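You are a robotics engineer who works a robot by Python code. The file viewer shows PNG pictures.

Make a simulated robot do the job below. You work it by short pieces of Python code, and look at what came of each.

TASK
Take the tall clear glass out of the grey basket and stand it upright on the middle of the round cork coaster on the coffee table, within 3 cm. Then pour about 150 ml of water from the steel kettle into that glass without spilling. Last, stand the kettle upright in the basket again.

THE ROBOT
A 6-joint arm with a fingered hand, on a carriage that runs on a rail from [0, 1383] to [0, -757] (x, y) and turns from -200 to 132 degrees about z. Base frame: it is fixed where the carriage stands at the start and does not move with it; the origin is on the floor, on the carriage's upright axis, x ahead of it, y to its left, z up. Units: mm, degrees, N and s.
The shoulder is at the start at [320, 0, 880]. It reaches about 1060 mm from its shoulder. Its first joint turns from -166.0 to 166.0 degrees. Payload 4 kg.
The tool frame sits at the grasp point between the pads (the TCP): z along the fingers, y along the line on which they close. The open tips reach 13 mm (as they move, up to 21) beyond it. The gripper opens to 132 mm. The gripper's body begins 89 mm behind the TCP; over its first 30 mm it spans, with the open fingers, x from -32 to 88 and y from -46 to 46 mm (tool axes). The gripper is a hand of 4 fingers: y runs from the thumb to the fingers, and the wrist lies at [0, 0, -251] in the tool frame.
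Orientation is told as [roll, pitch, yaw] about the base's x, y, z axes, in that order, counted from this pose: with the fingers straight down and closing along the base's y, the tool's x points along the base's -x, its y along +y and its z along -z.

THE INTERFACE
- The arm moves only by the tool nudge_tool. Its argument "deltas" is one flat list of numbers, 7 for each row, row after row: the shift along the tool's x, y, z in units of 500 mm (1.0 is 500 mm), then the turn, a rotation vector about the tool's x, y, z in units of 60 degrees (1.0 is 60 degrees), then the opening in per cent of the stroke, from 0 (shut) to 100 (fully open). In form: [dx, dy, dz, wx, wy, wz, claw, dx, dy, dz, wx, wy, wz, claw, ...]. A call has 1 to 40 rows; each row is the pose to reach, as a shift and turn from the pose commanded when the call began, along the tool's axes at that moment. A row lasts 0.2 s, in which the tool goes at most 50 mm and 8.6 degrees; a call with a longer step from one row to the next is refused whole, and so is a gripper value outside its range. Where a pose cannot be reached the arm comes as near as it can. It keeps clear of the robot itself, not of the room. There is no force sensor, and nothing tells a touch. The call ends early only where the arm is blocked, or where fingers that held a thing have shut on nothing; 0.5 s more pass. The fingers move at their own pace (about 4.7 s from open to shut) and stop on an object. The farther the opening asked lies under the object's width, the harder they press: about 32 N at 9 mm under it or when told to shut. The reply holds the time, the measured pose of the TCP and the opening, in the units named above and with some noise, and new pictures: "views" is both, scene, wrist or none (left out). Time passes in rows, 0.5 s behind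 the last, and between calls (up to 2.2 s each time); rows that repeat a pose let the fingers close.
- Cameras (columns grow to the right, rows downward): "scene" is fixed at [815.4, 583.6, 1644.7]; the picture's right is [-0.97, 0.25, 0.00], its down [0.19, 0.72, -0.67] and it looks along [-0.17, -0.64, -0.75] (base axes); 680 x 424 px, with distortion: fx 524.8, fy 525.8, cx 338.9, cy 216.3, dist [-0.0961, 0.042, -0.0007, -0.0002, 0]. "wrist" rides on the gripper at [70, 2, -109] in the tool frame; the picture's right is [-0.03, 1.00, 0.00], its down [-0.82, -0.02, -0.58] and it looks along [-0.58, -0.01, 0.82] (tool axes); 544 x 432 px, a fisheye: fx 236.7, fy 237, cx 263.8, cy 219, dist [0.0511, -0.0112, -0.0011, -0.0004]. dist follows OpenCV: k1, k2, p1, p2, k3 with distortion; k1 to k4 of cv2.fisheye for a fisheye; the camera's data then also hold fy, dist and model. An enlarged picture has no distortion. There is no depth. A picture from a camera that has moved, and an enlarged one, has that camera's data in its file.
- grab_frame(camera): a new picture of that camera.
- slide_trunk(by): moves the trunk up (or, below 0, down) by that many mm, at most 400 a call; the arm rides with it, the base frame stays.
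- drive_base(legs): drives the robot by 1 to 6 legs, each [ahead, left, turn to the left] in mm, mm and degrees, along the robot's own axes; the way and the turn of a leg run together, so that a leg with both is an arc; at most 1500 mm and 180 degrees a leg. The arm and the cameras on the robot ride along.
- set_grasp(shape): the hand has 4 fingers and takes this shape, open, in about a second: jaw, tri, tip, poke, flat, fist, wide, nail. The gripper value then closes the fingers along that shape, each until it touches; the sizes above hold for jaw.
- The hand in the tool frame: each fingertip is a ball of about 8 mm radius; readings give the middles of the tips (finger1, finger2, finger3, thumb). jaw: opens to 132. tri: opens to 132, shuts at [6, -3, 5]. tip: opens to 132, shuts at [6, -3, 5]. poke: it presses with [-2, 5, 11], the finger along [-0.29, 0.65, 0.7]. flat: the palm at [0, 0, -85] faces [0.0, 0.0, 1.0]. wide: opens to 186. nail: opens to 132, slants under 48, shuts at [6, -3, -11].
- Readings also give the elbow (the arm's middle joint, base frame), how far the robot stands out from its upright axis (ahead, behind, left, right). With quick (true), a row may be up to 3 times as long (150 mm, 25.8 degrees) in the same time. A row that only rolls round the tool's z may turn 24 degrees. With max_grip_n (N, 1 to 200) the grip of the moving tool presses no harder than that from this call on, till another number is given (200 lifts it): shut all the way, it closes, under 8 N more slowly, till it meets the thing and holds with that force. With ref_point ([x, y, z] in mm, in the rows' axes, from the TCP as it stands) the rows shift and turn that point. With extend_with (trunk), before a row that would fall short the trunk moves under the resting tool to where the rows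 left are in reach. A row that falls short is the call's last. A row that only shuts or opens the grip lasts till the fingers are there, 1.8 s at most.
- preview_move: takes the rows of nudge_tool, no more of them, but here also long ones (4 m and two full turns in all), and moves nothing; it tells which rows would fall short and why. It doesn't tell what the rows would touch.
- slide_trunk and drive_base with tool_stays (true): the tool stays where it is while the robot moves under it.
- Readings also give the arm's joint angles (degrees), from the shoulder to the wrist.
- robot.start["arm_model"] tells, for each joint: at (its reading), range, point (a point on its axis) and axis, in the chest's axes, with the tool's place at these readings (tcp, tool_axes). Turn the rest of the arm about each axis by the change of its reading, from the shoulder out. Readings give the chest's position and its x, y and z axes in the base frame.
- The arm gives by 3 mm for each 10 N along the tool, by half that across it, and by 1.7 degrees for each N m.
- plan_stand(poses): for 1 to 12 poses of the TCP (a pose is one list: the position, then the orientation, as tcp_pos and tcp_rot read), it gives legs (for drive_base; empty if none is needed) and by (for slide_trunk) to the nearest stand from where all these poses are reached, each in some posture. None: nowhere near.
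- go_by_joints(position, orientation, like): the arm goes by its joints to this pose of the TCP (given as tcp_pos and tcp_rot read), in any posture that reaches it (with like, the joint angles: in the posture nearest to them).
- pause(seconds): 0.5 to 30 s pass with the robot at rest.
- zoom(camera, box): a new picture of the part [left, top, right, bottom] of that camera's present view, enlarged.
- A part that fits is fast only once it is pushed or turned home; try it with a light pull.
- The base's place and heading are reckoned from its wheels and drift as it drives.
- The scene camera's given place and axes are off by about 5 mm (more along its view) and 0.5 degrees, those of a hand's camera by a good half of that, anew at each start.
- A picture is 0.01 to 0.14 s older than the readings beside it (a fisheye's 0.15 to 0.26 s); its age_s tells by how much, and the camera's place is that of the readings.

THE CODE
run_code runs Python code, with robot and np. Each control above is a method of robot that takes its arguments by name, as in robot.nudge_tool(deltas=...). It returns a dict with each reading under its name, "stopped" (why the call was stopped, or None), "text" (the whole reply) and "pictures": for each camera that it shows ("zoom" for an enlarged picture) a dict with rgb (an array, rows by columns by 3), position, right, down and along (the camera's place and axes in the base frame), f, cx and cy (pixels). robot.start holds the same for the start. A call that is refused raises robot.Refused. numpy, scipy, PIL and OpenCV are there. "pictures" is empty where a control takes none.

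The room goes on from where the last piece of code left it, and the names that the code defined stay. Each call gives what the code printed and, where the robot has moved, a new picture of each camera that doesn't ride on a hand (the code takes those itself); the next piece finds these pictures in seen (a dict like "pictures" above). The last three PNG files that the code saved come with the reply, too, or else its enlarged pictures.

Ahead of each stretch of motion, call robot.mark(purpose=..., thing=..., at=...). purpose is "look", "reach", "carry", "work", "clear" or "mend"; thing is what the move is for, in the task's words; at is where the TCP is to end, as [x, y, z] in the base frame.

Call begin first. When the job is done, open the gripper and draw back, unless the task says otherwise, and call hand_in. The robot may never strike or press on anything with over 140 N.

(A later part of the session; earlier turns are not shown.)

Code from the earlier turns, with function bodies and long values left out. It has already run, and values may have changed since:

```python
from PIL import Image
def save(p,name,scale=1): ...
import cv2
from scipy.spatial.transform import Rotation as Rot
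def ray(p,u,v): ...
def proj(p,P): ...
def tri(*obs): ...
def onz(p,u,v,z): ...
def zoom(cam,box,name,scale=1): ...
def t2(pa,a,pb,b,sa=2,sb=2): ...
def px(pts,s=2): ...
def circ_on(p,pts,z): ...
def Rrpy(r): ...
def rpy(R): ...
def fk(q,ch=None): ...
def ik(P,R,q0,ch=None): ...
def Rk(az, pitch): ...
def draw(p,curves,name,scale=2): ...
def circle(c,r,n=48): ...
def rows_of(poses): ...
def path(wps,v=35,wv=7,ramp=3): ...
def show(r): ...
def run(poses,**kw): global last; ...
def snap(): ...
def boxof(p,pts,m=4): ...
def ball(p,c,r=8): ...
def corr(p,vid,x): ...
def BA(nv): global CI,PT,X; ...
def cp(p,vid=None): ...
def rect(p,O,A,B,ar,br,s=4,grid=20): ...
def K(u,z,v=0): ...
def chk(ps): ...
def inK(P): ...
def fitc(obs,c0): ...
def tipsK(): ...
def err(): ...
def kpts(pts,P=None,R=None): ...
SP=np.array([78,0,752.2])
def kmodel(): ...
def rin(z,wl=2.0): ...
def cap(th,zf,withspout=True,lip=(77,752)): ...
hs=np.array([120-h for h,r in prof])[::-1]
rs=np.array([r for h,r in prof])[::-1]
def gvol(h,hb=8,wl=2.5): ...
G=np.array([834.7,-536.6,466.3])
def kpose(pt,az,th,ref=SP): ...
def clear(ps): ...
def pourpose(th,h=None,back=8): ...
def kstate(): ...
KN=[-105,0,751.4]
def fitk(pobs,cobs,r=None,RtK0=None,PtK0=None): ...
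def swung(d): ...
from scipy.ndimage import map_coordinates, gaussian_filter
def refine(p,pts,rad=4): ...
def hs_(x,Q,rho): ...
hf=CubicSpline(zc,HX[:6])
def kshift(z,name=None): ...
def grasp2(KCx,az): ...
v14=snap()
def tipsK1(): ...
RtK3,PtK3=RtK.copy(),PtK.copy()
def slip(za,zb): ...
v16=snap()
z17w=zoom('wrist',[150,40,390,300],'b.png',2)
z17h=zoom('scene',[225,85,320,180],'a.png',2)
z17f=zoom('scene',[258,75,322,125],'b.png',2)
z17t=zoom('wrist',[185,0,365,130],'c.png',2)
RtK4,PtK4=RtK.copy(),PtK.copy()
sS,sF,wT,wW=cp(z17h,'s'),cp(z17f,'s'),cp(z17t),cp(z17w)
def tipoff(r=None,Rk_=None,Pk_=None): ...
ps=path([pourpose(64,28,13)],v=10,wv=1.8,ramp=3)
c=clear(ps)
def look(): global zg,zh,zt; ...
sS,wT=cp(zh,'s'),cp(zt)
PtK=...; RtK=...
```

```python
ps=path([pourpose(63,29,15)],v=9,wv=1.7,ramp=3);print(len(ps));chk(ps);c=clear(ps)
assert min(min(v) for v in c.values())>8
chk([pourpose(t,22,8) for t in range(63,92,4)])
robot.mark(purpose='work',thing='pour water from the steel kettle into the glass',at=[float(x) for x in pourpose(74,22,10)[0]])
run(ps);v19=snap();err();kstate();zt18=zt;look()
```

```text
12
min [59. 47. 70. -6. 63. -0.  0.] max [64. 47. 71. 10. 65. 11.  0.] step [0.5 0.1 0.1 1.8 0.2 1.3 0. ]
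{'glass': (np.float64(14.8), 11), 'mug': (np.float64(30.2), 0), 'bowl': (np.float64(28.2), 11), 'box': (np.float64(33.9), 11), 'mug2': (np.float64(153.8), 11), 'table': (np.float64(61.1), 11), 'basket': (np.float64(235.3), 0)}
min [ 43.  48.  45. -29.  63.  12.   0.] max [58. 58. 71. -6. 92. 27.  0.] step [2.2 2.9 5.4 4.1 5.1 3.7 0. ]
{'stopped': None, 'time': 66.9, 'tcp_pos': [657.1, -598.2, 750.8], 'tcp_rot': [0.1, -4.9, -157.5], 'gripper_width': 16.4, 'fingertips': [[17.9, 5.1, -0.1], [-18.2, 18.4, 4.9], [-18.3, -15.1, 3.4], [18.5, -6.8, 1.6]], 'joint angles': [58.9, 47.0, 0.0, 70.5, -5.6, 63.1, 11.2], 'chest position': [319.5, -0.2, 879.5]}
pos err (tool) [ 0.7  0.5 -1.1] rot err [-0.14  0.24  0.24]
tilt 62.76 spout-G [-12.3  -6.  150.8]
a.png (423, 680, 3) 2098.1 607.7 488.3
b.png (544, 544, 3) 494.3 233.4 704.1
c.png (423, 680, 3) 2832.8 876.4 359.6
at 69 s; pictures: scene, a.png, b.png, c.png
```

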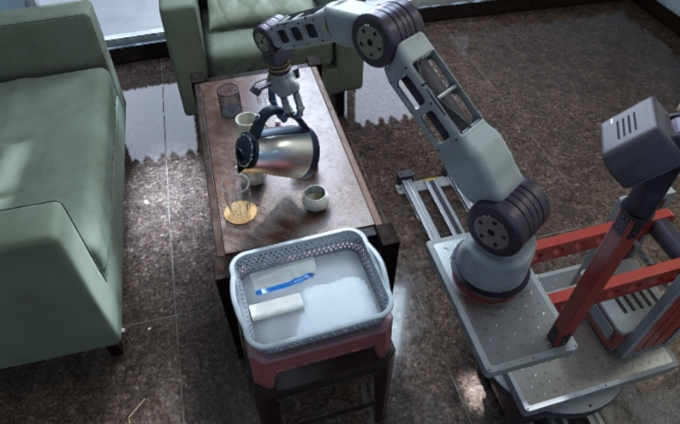

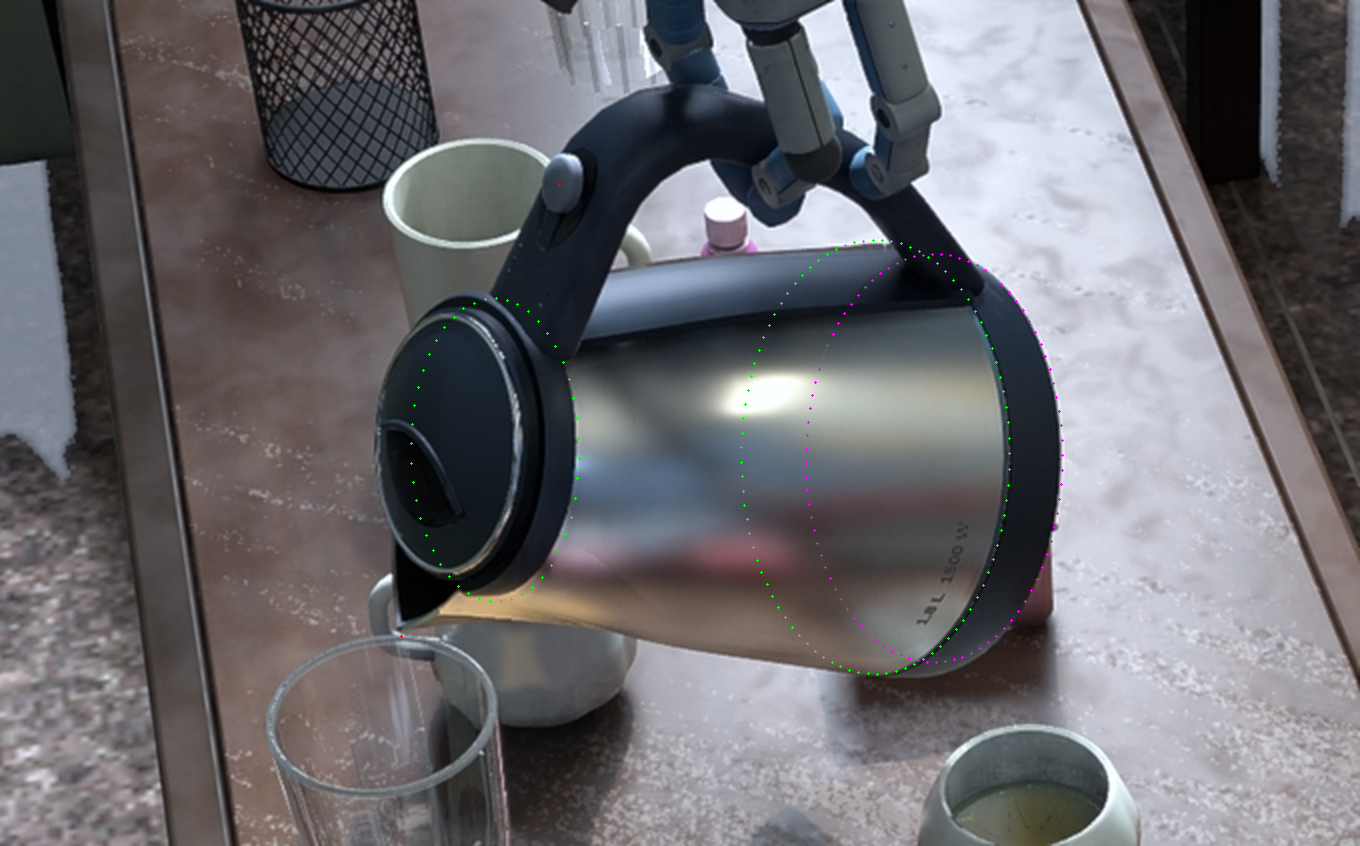

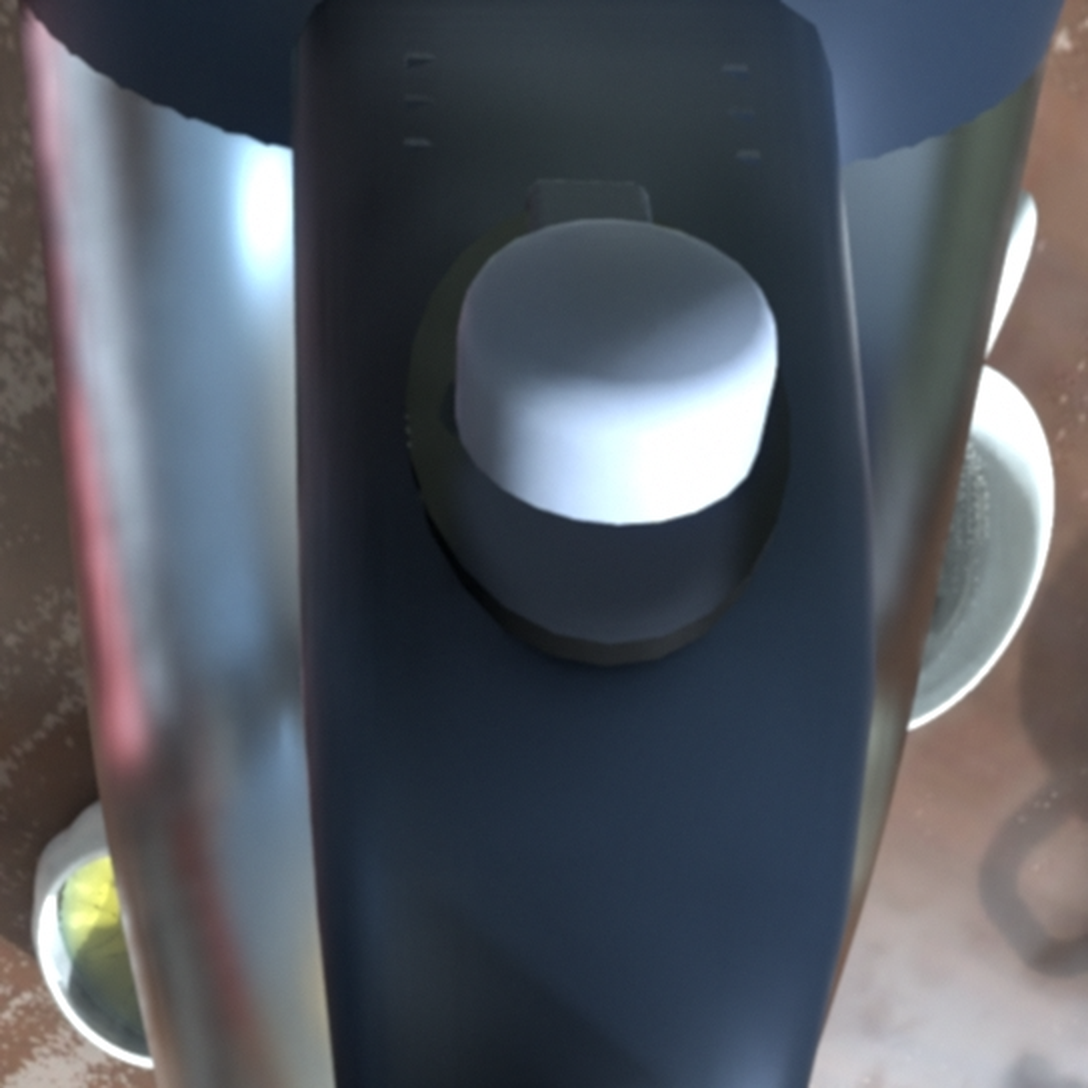

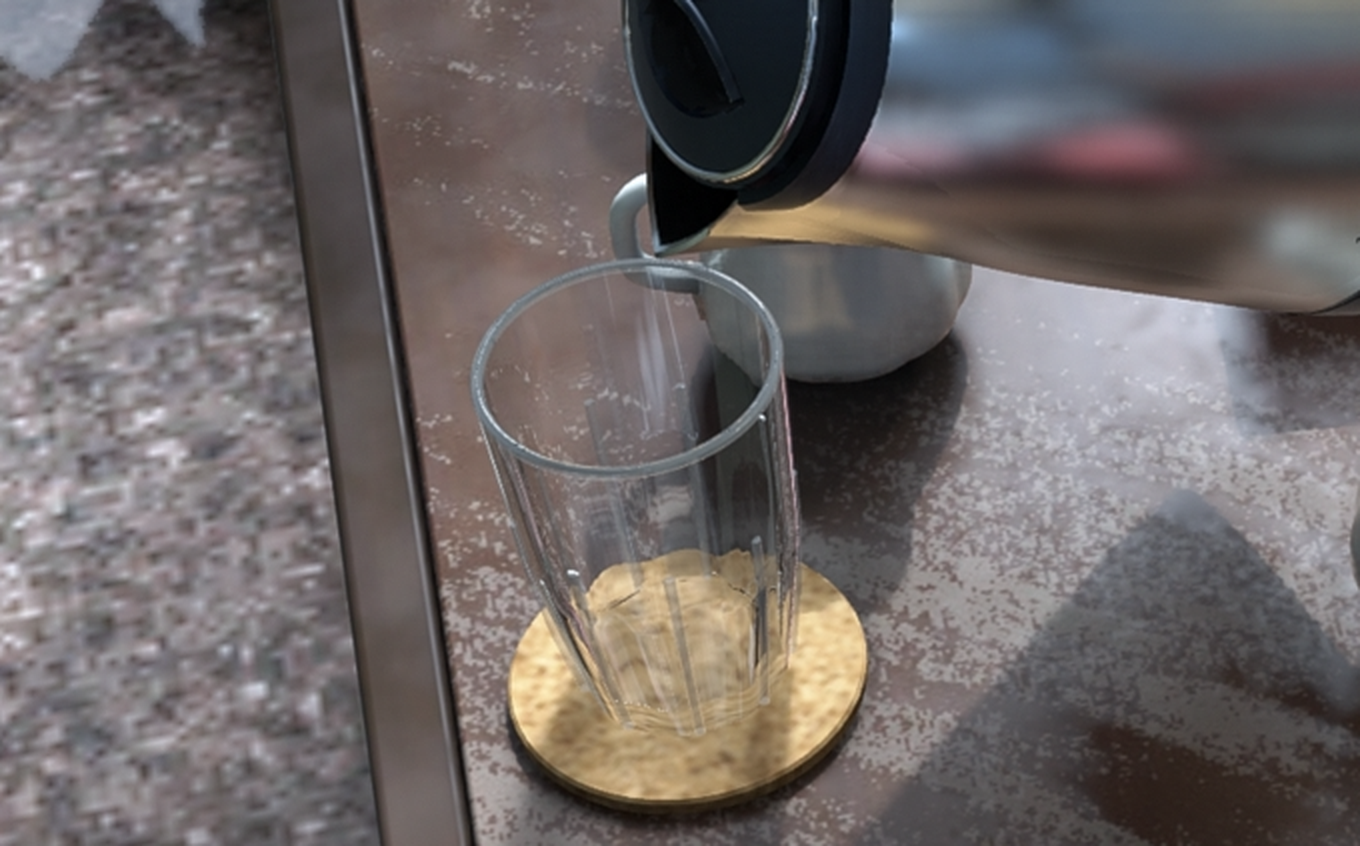

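```python
sS,wT=cp(zh,'s'),cp(zt)
RtK6,PtK6=RtK.copy(),PtK.copy()
RtK,PtK=fitk([(cp(zg,'s'),(657,256),SP),(sS,(558,182),KN),(wT,(617,315),KN),(wT,(417,101),[-67.7,11,749.3]),(wT,(741,110),[-67.7,-11,749.3])],
  [(sS,[(976,315),(998,380),(1006,460),(1000,530),(980,595),(945,645),(905,669)],573.7,80.9),(wT,[(60,48),(160,108),(280,147),(850,161),(940,136),(1020,84)],741.2,52)])
kstate();tipoff()
PB=[205,158,275,228]
def gz():
    r=robot.zoom(camera='scene',box=PB);z=r['pictures']['zoom'];z['t']=r.get('time');return z
za=gz();zb=gz();print(za['t'],zb['t'])
def hull(p,pts):
    m=np.zeros(p['rgb'].shape[:2],'uint8');cv2.fillConvexPoly(m,cv2.convexHull(proj(cp(p,'s'),pts).astype('int32')),1);return m>0
mk=hull(za,np.r_[circle(G+[0,0,5],27),circle(G+[0,0,85],36)])
def dif(a,b):
    f=lambda z:gaussian_filter(np.log(np.asarray(z['rgb']).astype(float).mean(2)+10),1.5)
    d=(f(a)-f(b))[mk];d-=np.median(d);return round(float(np.percentile(np.abs(d),99)),3)
n0=dif(za,zb);print('noise',n0);zg0=zb;prev=zb;log=[]
def pp(th): return pourpose(th,np.interp(th,[62,70,78,90],[29,24,21,20]),9)
th=62.5
while th<70:
    th+=1.5
    run(path([pp(th)],v=5,wv=0.8,ramp=0));z=gz();d=dif(z,prev);prev=z;log.append((th,last['time'],z));print(th,d);kstate()
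    if d>max(2.5*n0,0.05) or last['gripper_width']<13:break
save(prev,'c.png',2)
```

```text
fit [-1.   1.8  1.4  0.2 -0.3  0.4] rms 0.45
tilt 62.5 spout-G [-12.4  -7.1 149.8]
tips [[-112.2, 1.1, 675.5], [-127.1, -13.9, 643.0], [-128.9, 19.5, 642.2], [-110.6, 13.0, 674.6]] off [17.8 -3.9 -5.9 19.2]
None None
noise 0.007
{'stopped': None, 'time': 73.0, 'tcp_pos': [664.5, -592.5, 753.7], 'tcp_rot': [0.2, -6.2, -157.5], 'gripper_width': 12.6, 'fingertips': [[18.8, 5.5, 1.0], [-18.2, 18.8, 3.4], [-18.3, -15.1, 3.4], [18.8, -6.7, 2.6]], 'joint angles': [57.6, 46.8, 0.0, 70.6, -6.8, 63.6, 13.0], 'chest position': [319.5, -0.2, 879.5]}
64.0 0.017
tilt 63.8 spout-G [ -7.8  -2.7 148.8]
at 73 s; pictures: scene, c.png
```

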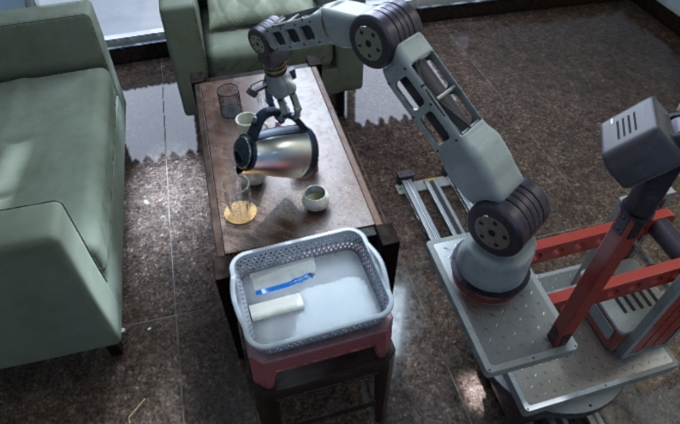

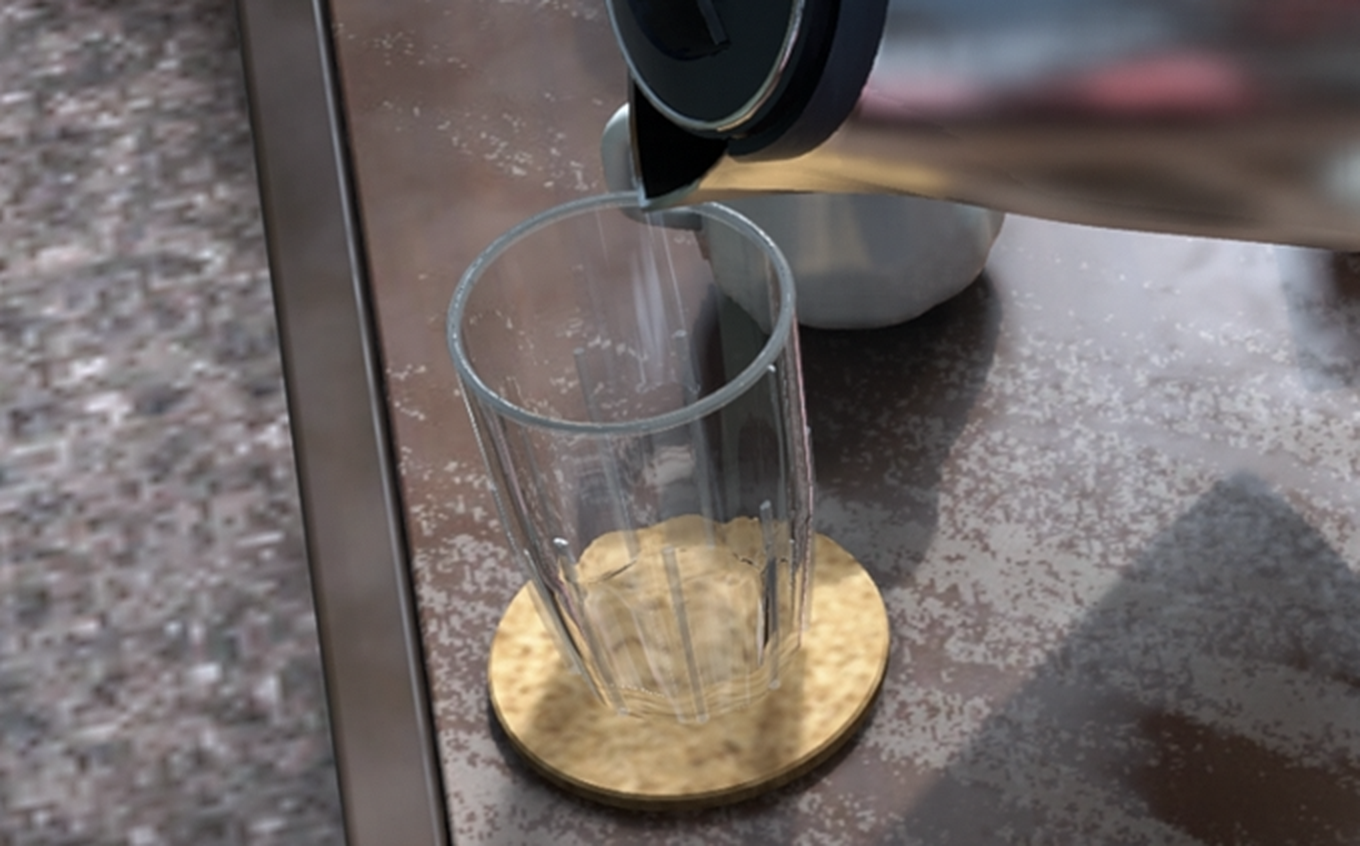

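```python
def lowgap(): t=last['fingertips'];return t[1][1]-t[2][1]
while th<72:
    th+=1.5
    run(path([pp(th)],v=5,wv=0.8,ramp=0));z=gz();d=dif(z,prev);prev=z;log.append((th,last['time'],z));print(th,d);kstate()
    if d>0.05 or lowgap()<30 or last['stopped']:break
zh=zoom('scene',[215,95,330,200],'a.png',2);draw(cp(zh,'s'),kmodel(),'a.png')
save(prev,'c.png',2)
```

```text
{'stopped': None, 'time': 74.8, 'tcp_pos': [668.0, -591.4, 756.7], 'tcp_rot': [0.2, -7.7, -157.5], 'gripper_width': 12.7, 'fingertips': [[18.8, 5.5, 1.0], [-18.2, 18.8, 3.4], [-18.3, -15.1, 3.4], [18.2, -7.1, 2.8]], 'joint angles': [56.7, 46.9, 0.0, 69.9, -8.4, 64.7, 14.4], 'chest position': [319.5, -0.2, 879.5]}
65.5 0.01
tilt 65.29 spout-G [ -7.7  -3.1 147.4]
{'stopped': None, 'time': 75.9, 'tcp_pos': [670.0, -591.2, 760.8], 'tcp_rot': [0.2, -9.2, -157.6], 'gripper_width': 12.7, 'fingertips': [[18.8, 5.5, 1.0], [-18.2, 18.8, 3.4], [-18.3, -15.1, 3.4], [18.2, -7.1, 2.8]], 'joint angles': [55.9, 47.2, 0.0, 69.0, -10.0, 65.9, 15.8], 'chest position': [319.5, -0.2, 879.5]}
67.0 0.009
tilt 66.79 spout-G [ -9.2  -4.6 147.2]
{'stopped': None, 'time': 76.8, 'tcp_pos': [675.6, -589.4, 764.8], 'tcp_rot': [0.0, -10.9, -157.5], 'gripper_width': 12.7, 'fingertips': [[18.8, 5.5, 1.0], [-18.2, 18.8, 3.4], [-18.3, -15.1, 3.4], [18.2, -7.1, 2.8]], 'joint angles': [55.0, 47.4, 0.0, 68.2, -11.6, 67.0, 17.2], 'chest position': [319.5, -0.2, 879.5]}
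68.5 0.011
tilt 68.5 spout-G [ -7.9  -3.8 146.4]
{'stopped': None, 'time': 77.7, 'tcp_pos': [679.5, -584.9, 767.5], 'tcp_rot': [0.0, -12.3, -157.5], 'gripper_width': 12.8, 'fingertips': [[18.8, 5.5, 1.0], [-18.2, 18.8, 3.4], [-18.3, -15.1, 3.4], [18.0, -6.6, 1.8]], 'joint angles': [54.2, 47.6, 0.0, 67.5, -13.0, 68.2, 18.5], 'chest position': [319.5, -0.1, 879.4]}
70.0 0.01
tilt 69.9 spout-G [ -7.5  -0.8 145.3]
{'stopped': None, 'time': 78.6, 'tcp_pos': [683.2, -584.9, 771.6], 'tcp_rot': [0.0, -13.8, -157.3], 'gripper_width': 12.9, 'fingertips': [[18.8, 5.5, 1.0], [-18.2, 18.8, 3.4], [-18.3, -15.1, 3.4], [18.0, -6.6, 1.8]], 'joint angles': [53.4, 48.0, 0.0, 66.3, -14.3, 69.8, 19.5], 'chest position': [319.5, -0.2, 879.4]}
71.5 0.009
tilt 71.4 spout-G [ -7.8  -1.9 145.4]
{'stopped': None, 'time': 79.7, 'tcp_pos': [686.0, -583.1, 774.7], 'tcp_rot': [-0.2, -15.2, -157.0], 'gripper_width': 12.9, 'fingertips': [[18.8, 5.5, 1.0], [-18.2, 18.8, 3.4], [-18.3, -15.1, 3.4], [18.3, -5.9, 2.1]], 'joint angles': [52.6, 48.5, 0.0, 65.3, -15.7, 71.0, 20.2], 'chest position': [319.5, -0.2, 879.5]}
73.0 0.196
tilt 72.8 spout-G [ -9.   -0.5 144.8]
a.png (423, 680, 3) 2098.1 607.7 488.3
at 80 s; pictures: scene, a.png, c.png
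```

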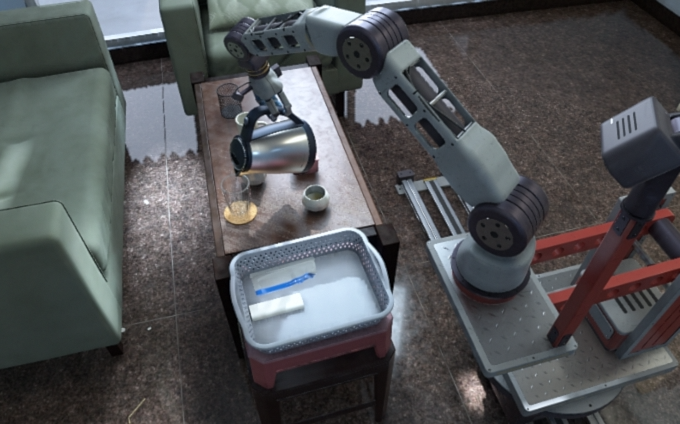

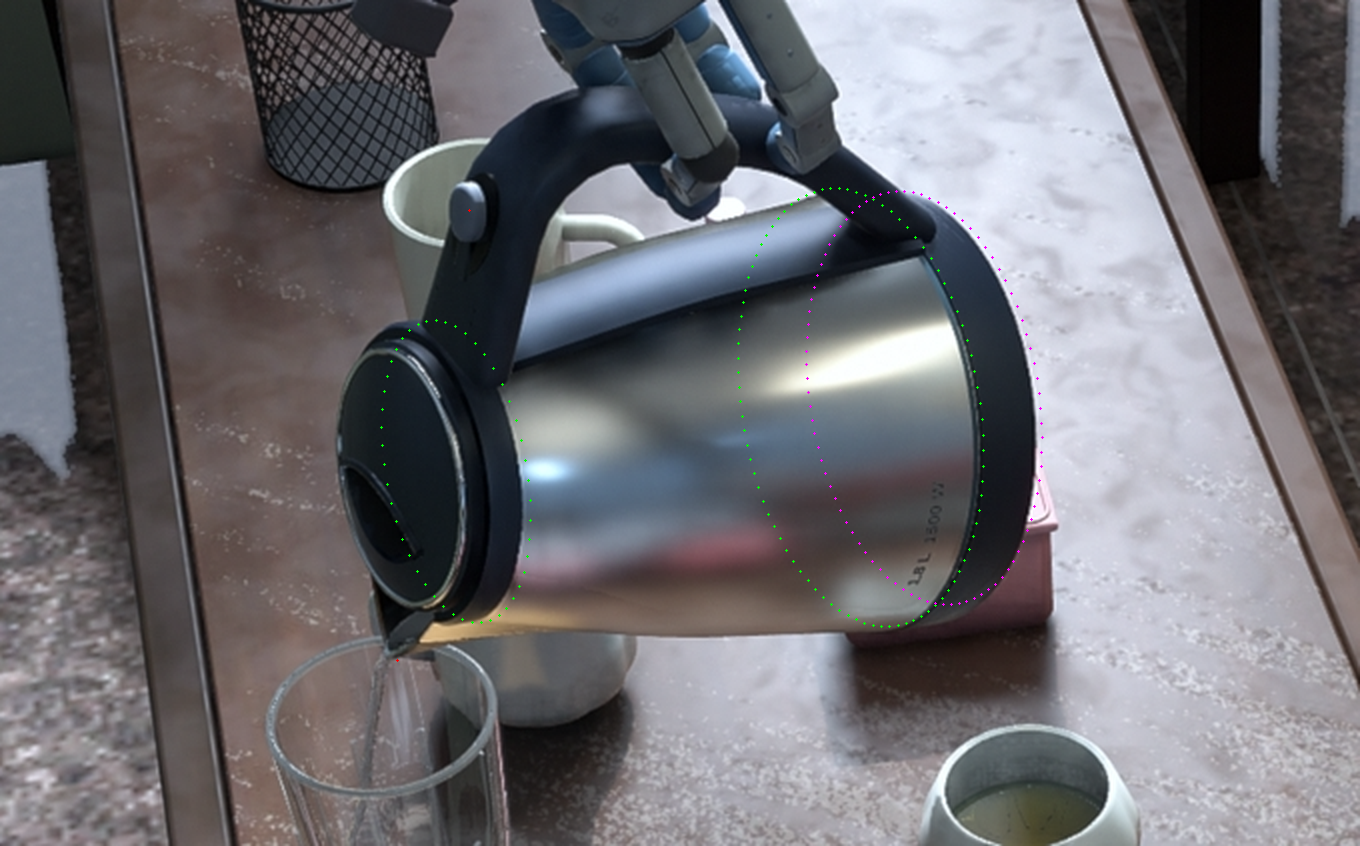

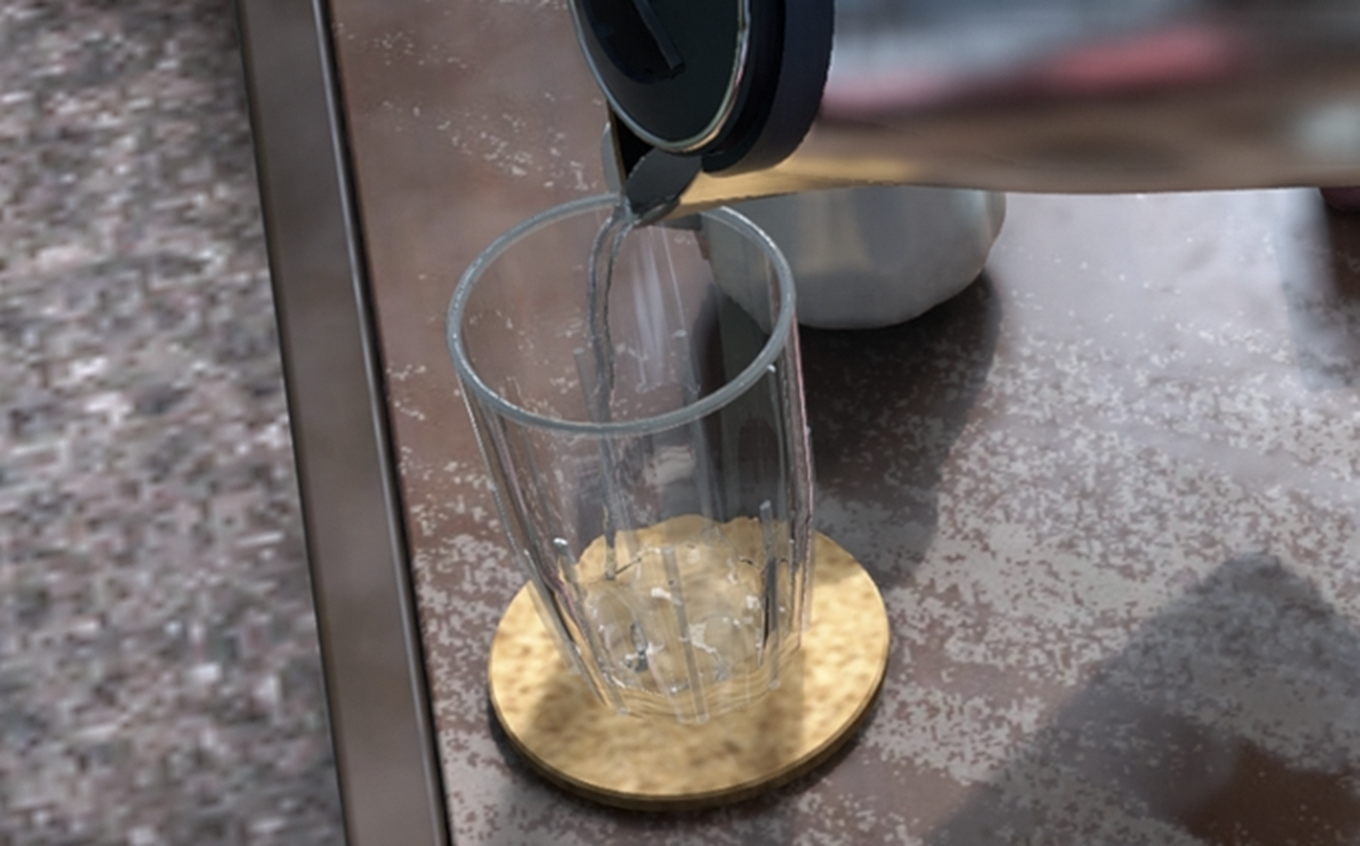

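```python
def levelpic(z,name,hs_list=(20,40,60),crop=(200,80,480,420),s=3):
    base=Image.fromarray(np.asarray(z['rgb']).astype('uint8')).crop(crop);base=np.array(base.resize((base.width*s,base.height*s),Image.LANCZOS));im=base.copy()
    for h,col in zip(hs_list,[(0,255,0),(0,255,255),(255,0,0),(255,0,255)]):
        uv=(proj(cp(z,'s'),circle(G+[0,0,h],np.interp(h,hs,rs)-2.5,60))+.5-crop[:2])*s-.5
        for u,v in uv: cv2.circle(im,(int(round(u)),int(round(v))),1,col,-1)
    Image.fromarray(np.hstack([base,im])).save(name)
r=robot.grab_frame(camera='scene');print(r.get('time'),r['text'][:200])
z=gz();log.append((th,None,z));levelpic(z,'c.png')
```

```text
None taken
at 82 s; pictures: c.png
```

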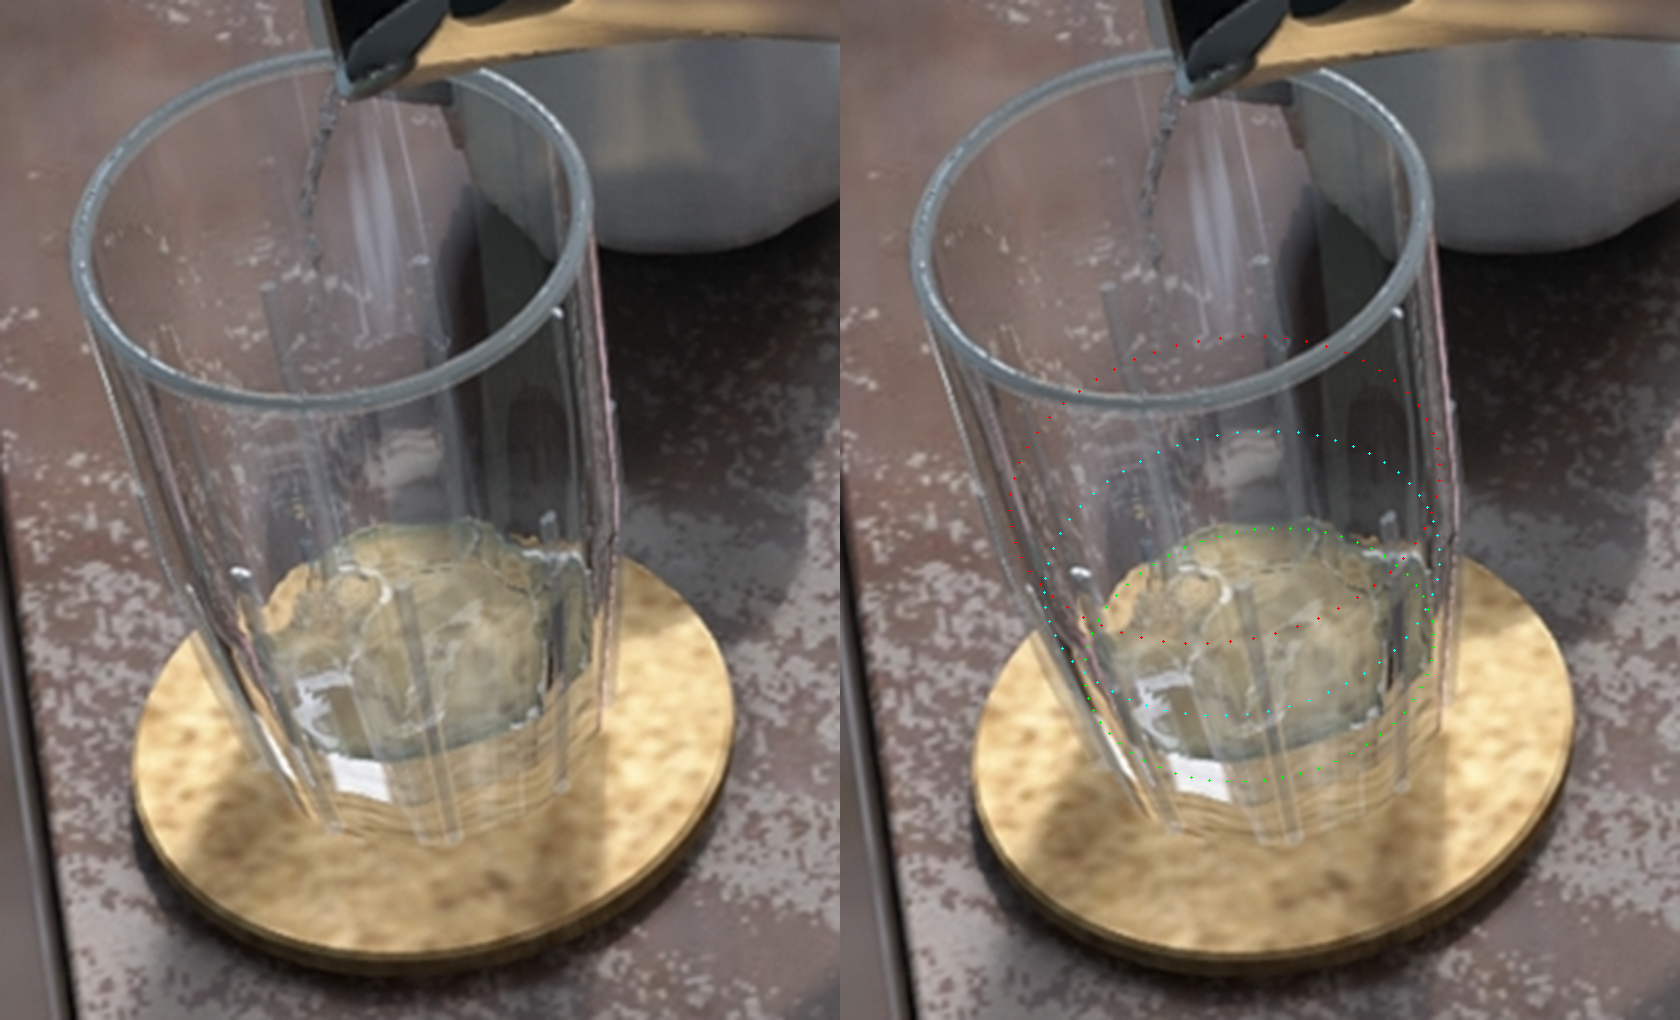

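```python
def pp2(th): return pourpose(th,21,14)
th=74.8
run(path([pp2(th)],v=3,wv=0.35,ramp=0));kstate();z=gz();log.append((th,last['time'],z));levelpic(z,'c.png')
```

```text
{'stopped': None, 'time': 86.4, 'tcp_pos': [686.9, -583.8, 777.8], 'tcp_rot': [-0.3, -17.1, -157.2], 'gripper_width': 12.9, 'fingertips': [[18.8, 5.5, 1.0], [-18.2, 18.8, 3.4], [-18.3, -15.1, 3.4], [18.3, -5.9, 2.1]], 'joint angles': [51.9, 48.7, 0.0, 64.7, -17.3, 72.3, 21.5], 'chest position': [319.5, -0.2, 879.5]}
tilt 74.71 spout-G [-13.1  -3.6 143.1]
at 87 s; pictures: scene, c.png
```

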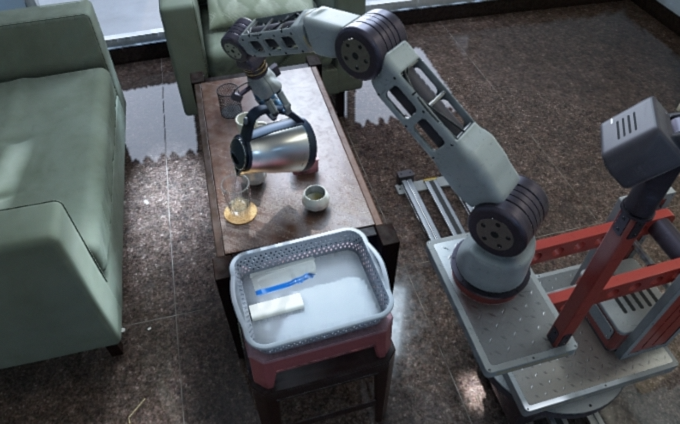

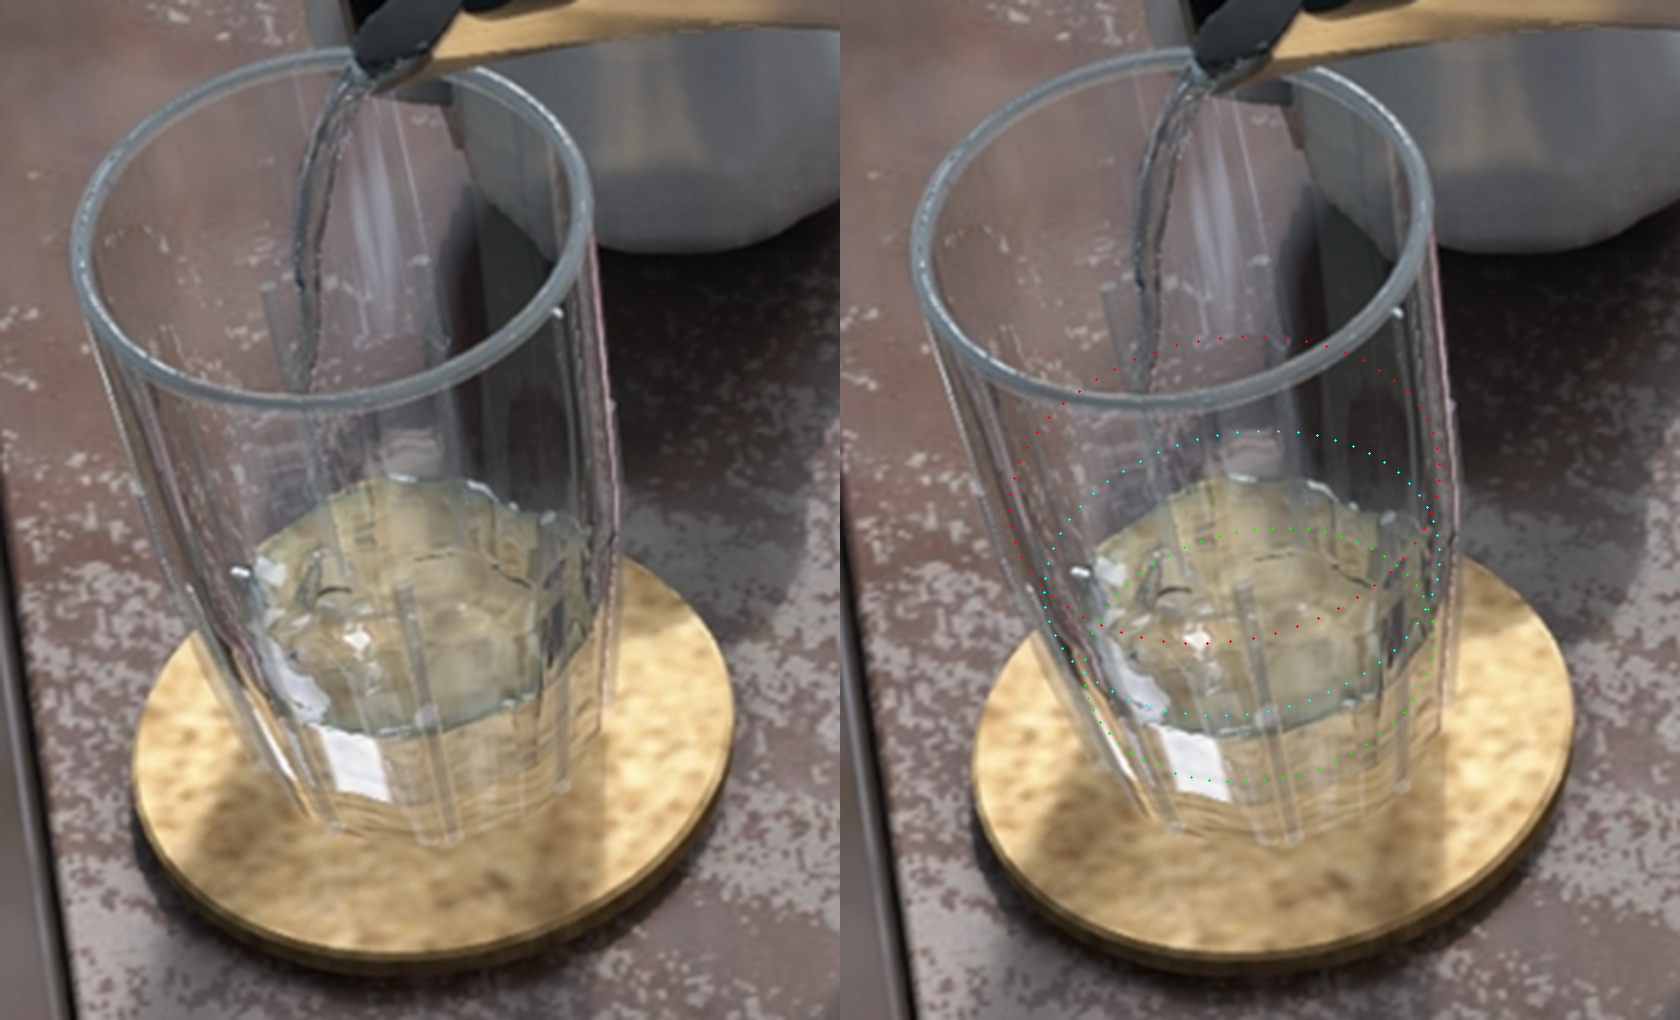

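```python
z=gz();log.append((th,None,z));levelpic(z,'c.png',(40,50,60))
```

```text
at 89 s; pictures: c.png
```

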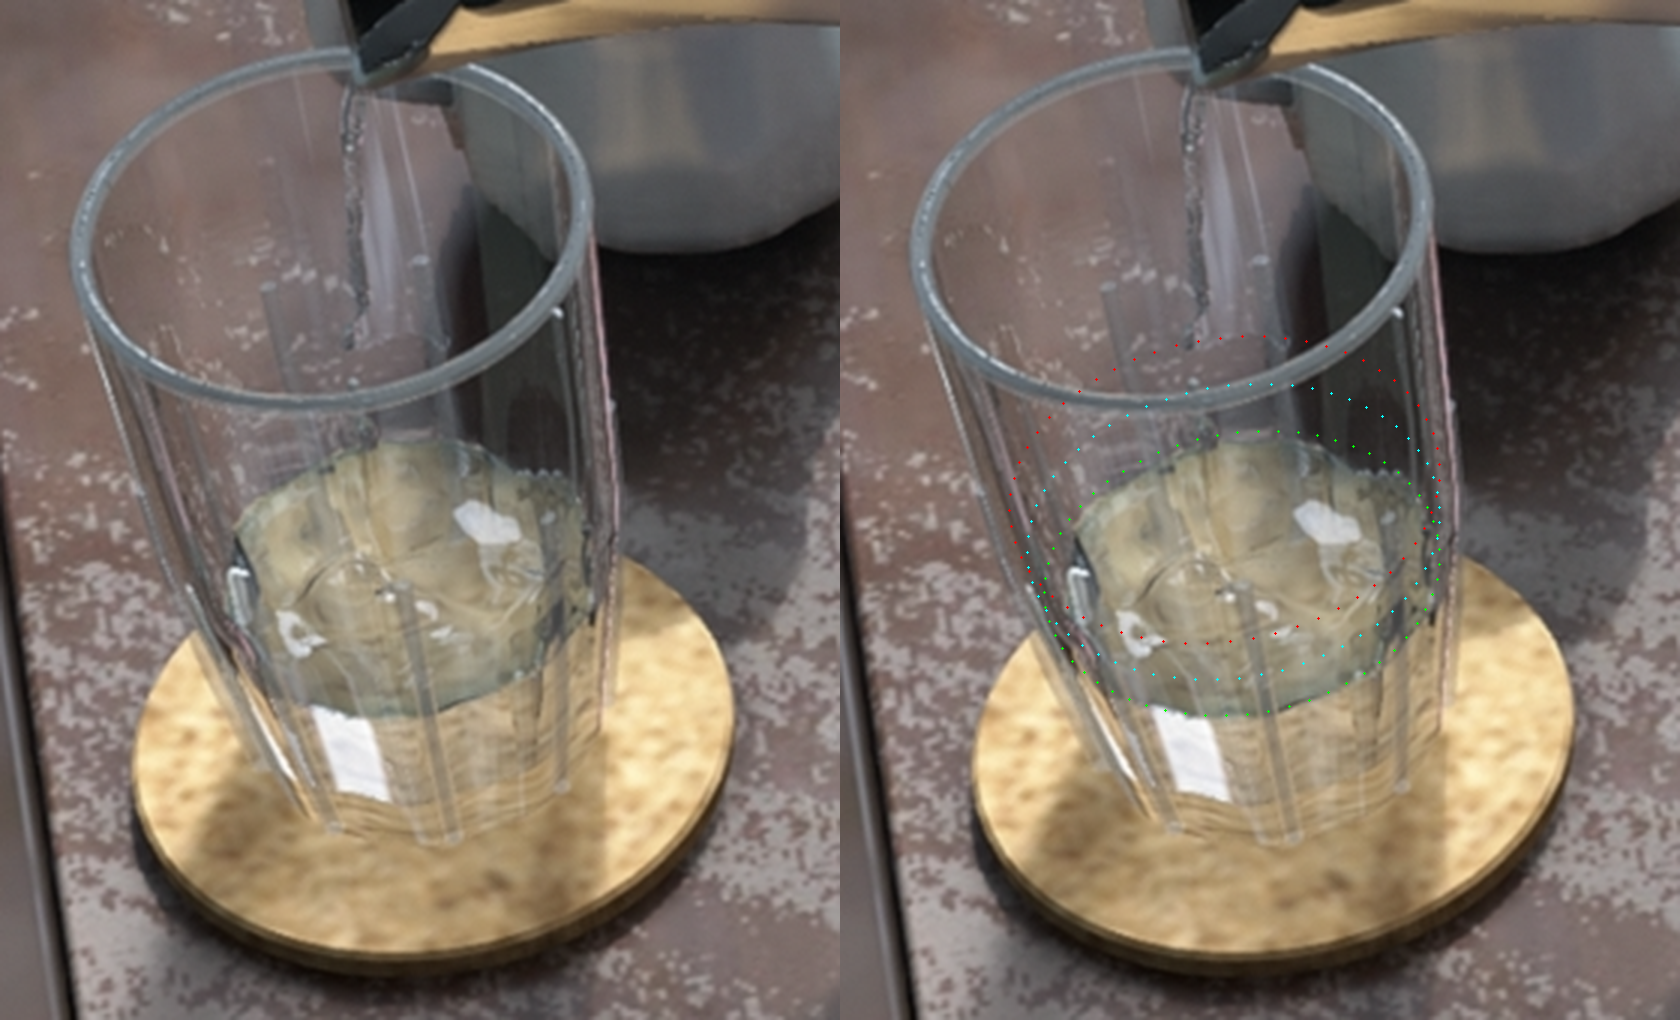

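```python
th=77.5
run(path([pp2(th)],v=3,wv=0.35,ramp=0));kstate();z=gz();log.append((th,last['time'],z));levelpic(z,'c.png',(40,50,60))
```

```text
{'stopped': None, 'time': 93.1, 'tcp_pos': [695.1, -580.8, 784.2], 'tcp_rot': [-0.6, -19.8, -157.1], 'gripper_width': 14.4, 'fingertips': [[18.1, 5.6, 2.5], [-18.2, 18.8, 3.4], [-17.5, -13.4, 3.0], [19.2, -5.0, 0.9]], 'joint angles': [50.4, 49.8, 0.0, 62.0, -19.4, 75.5, 22.9], 'chest position': [319.5, -0.2, 879.4]}
tilt 77.42 spout-G [-12.7  -2.9 143. ]
at 93 s; pictures: scene, c.png
```

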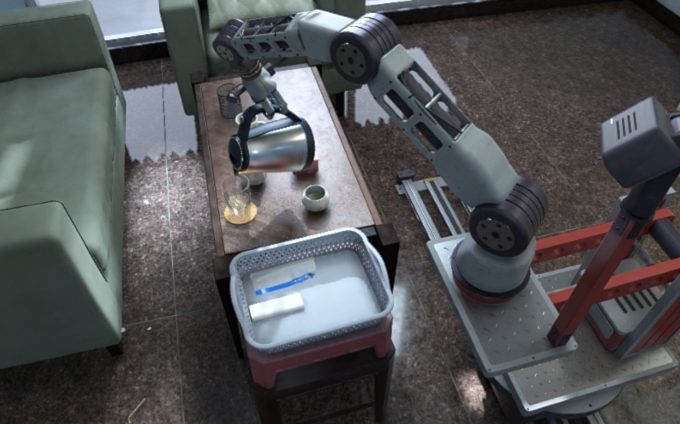

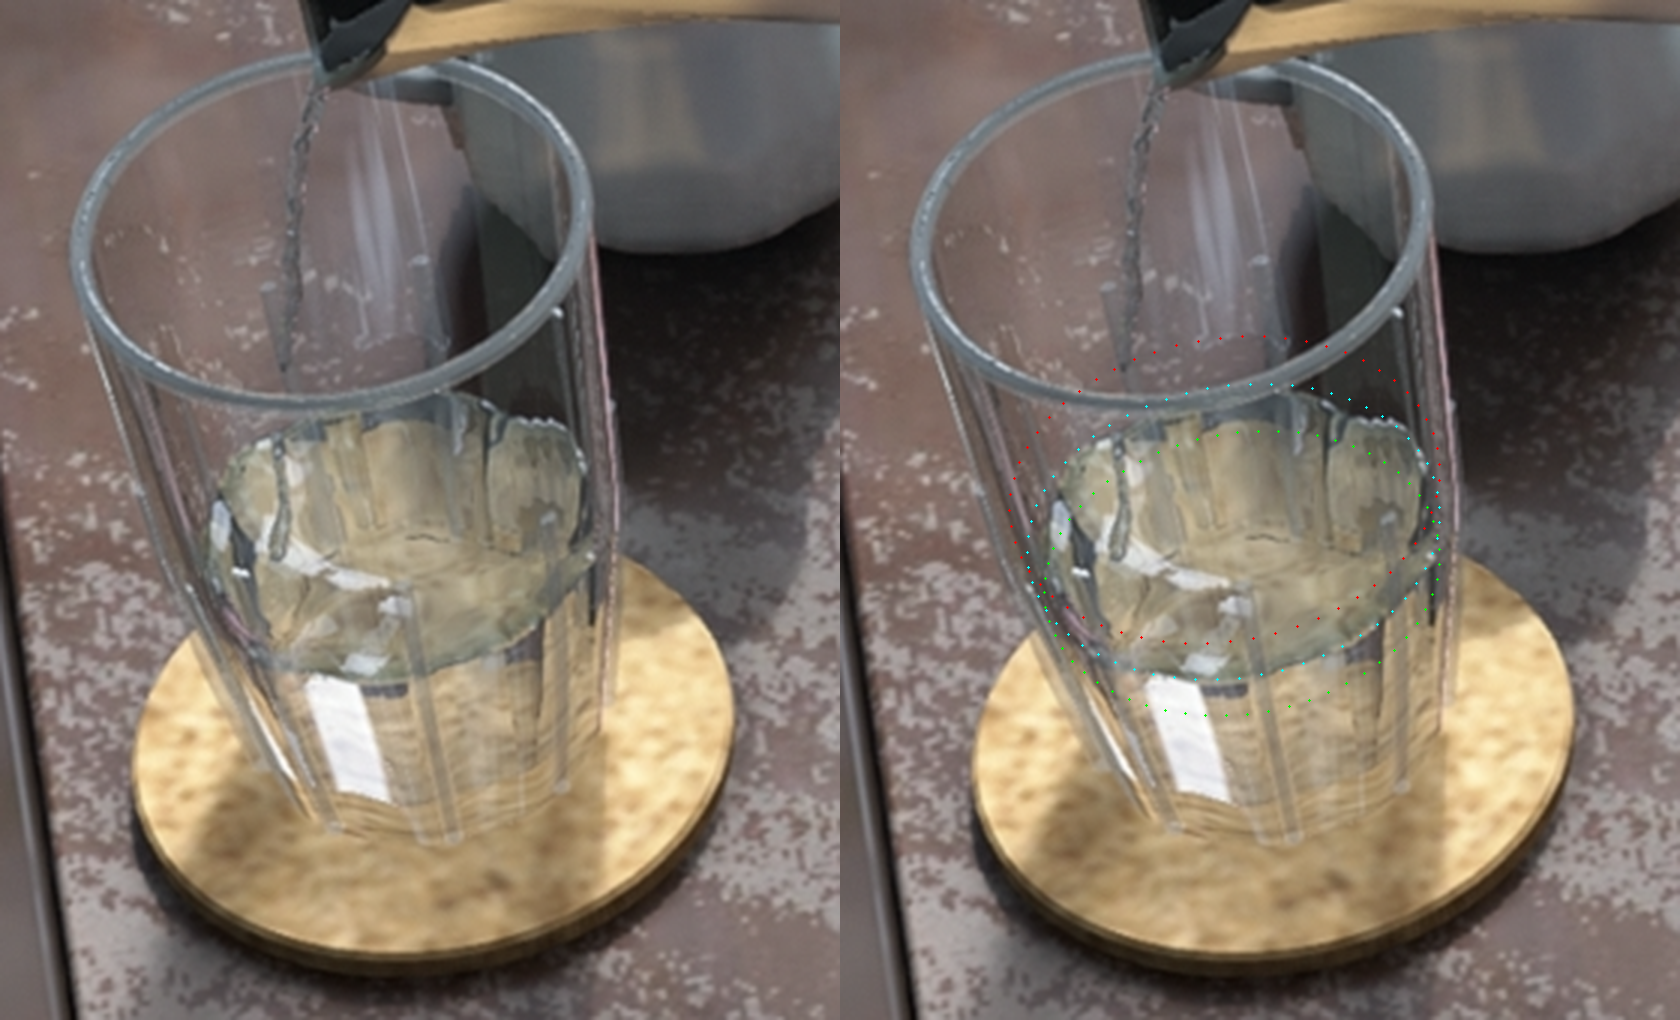

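```python
z=gz();log.append((th,None,z));levelpic(z,'c.png',(50,60))
zh=zoom('scene',[215,95,330,200],'a.png',2);draw(cp(zh,'s'),kmodel(),'a.png')
zw=zoom('wrist',[150,10,390,300],'b.png',2)
```

```text
a.png (423, 680, 3) 2098.1 607.7 488.3
b.png (544, 544, 3) 320.2 256.4 420.0
at 97 s; pictures: c.png, a.png, b.png
```

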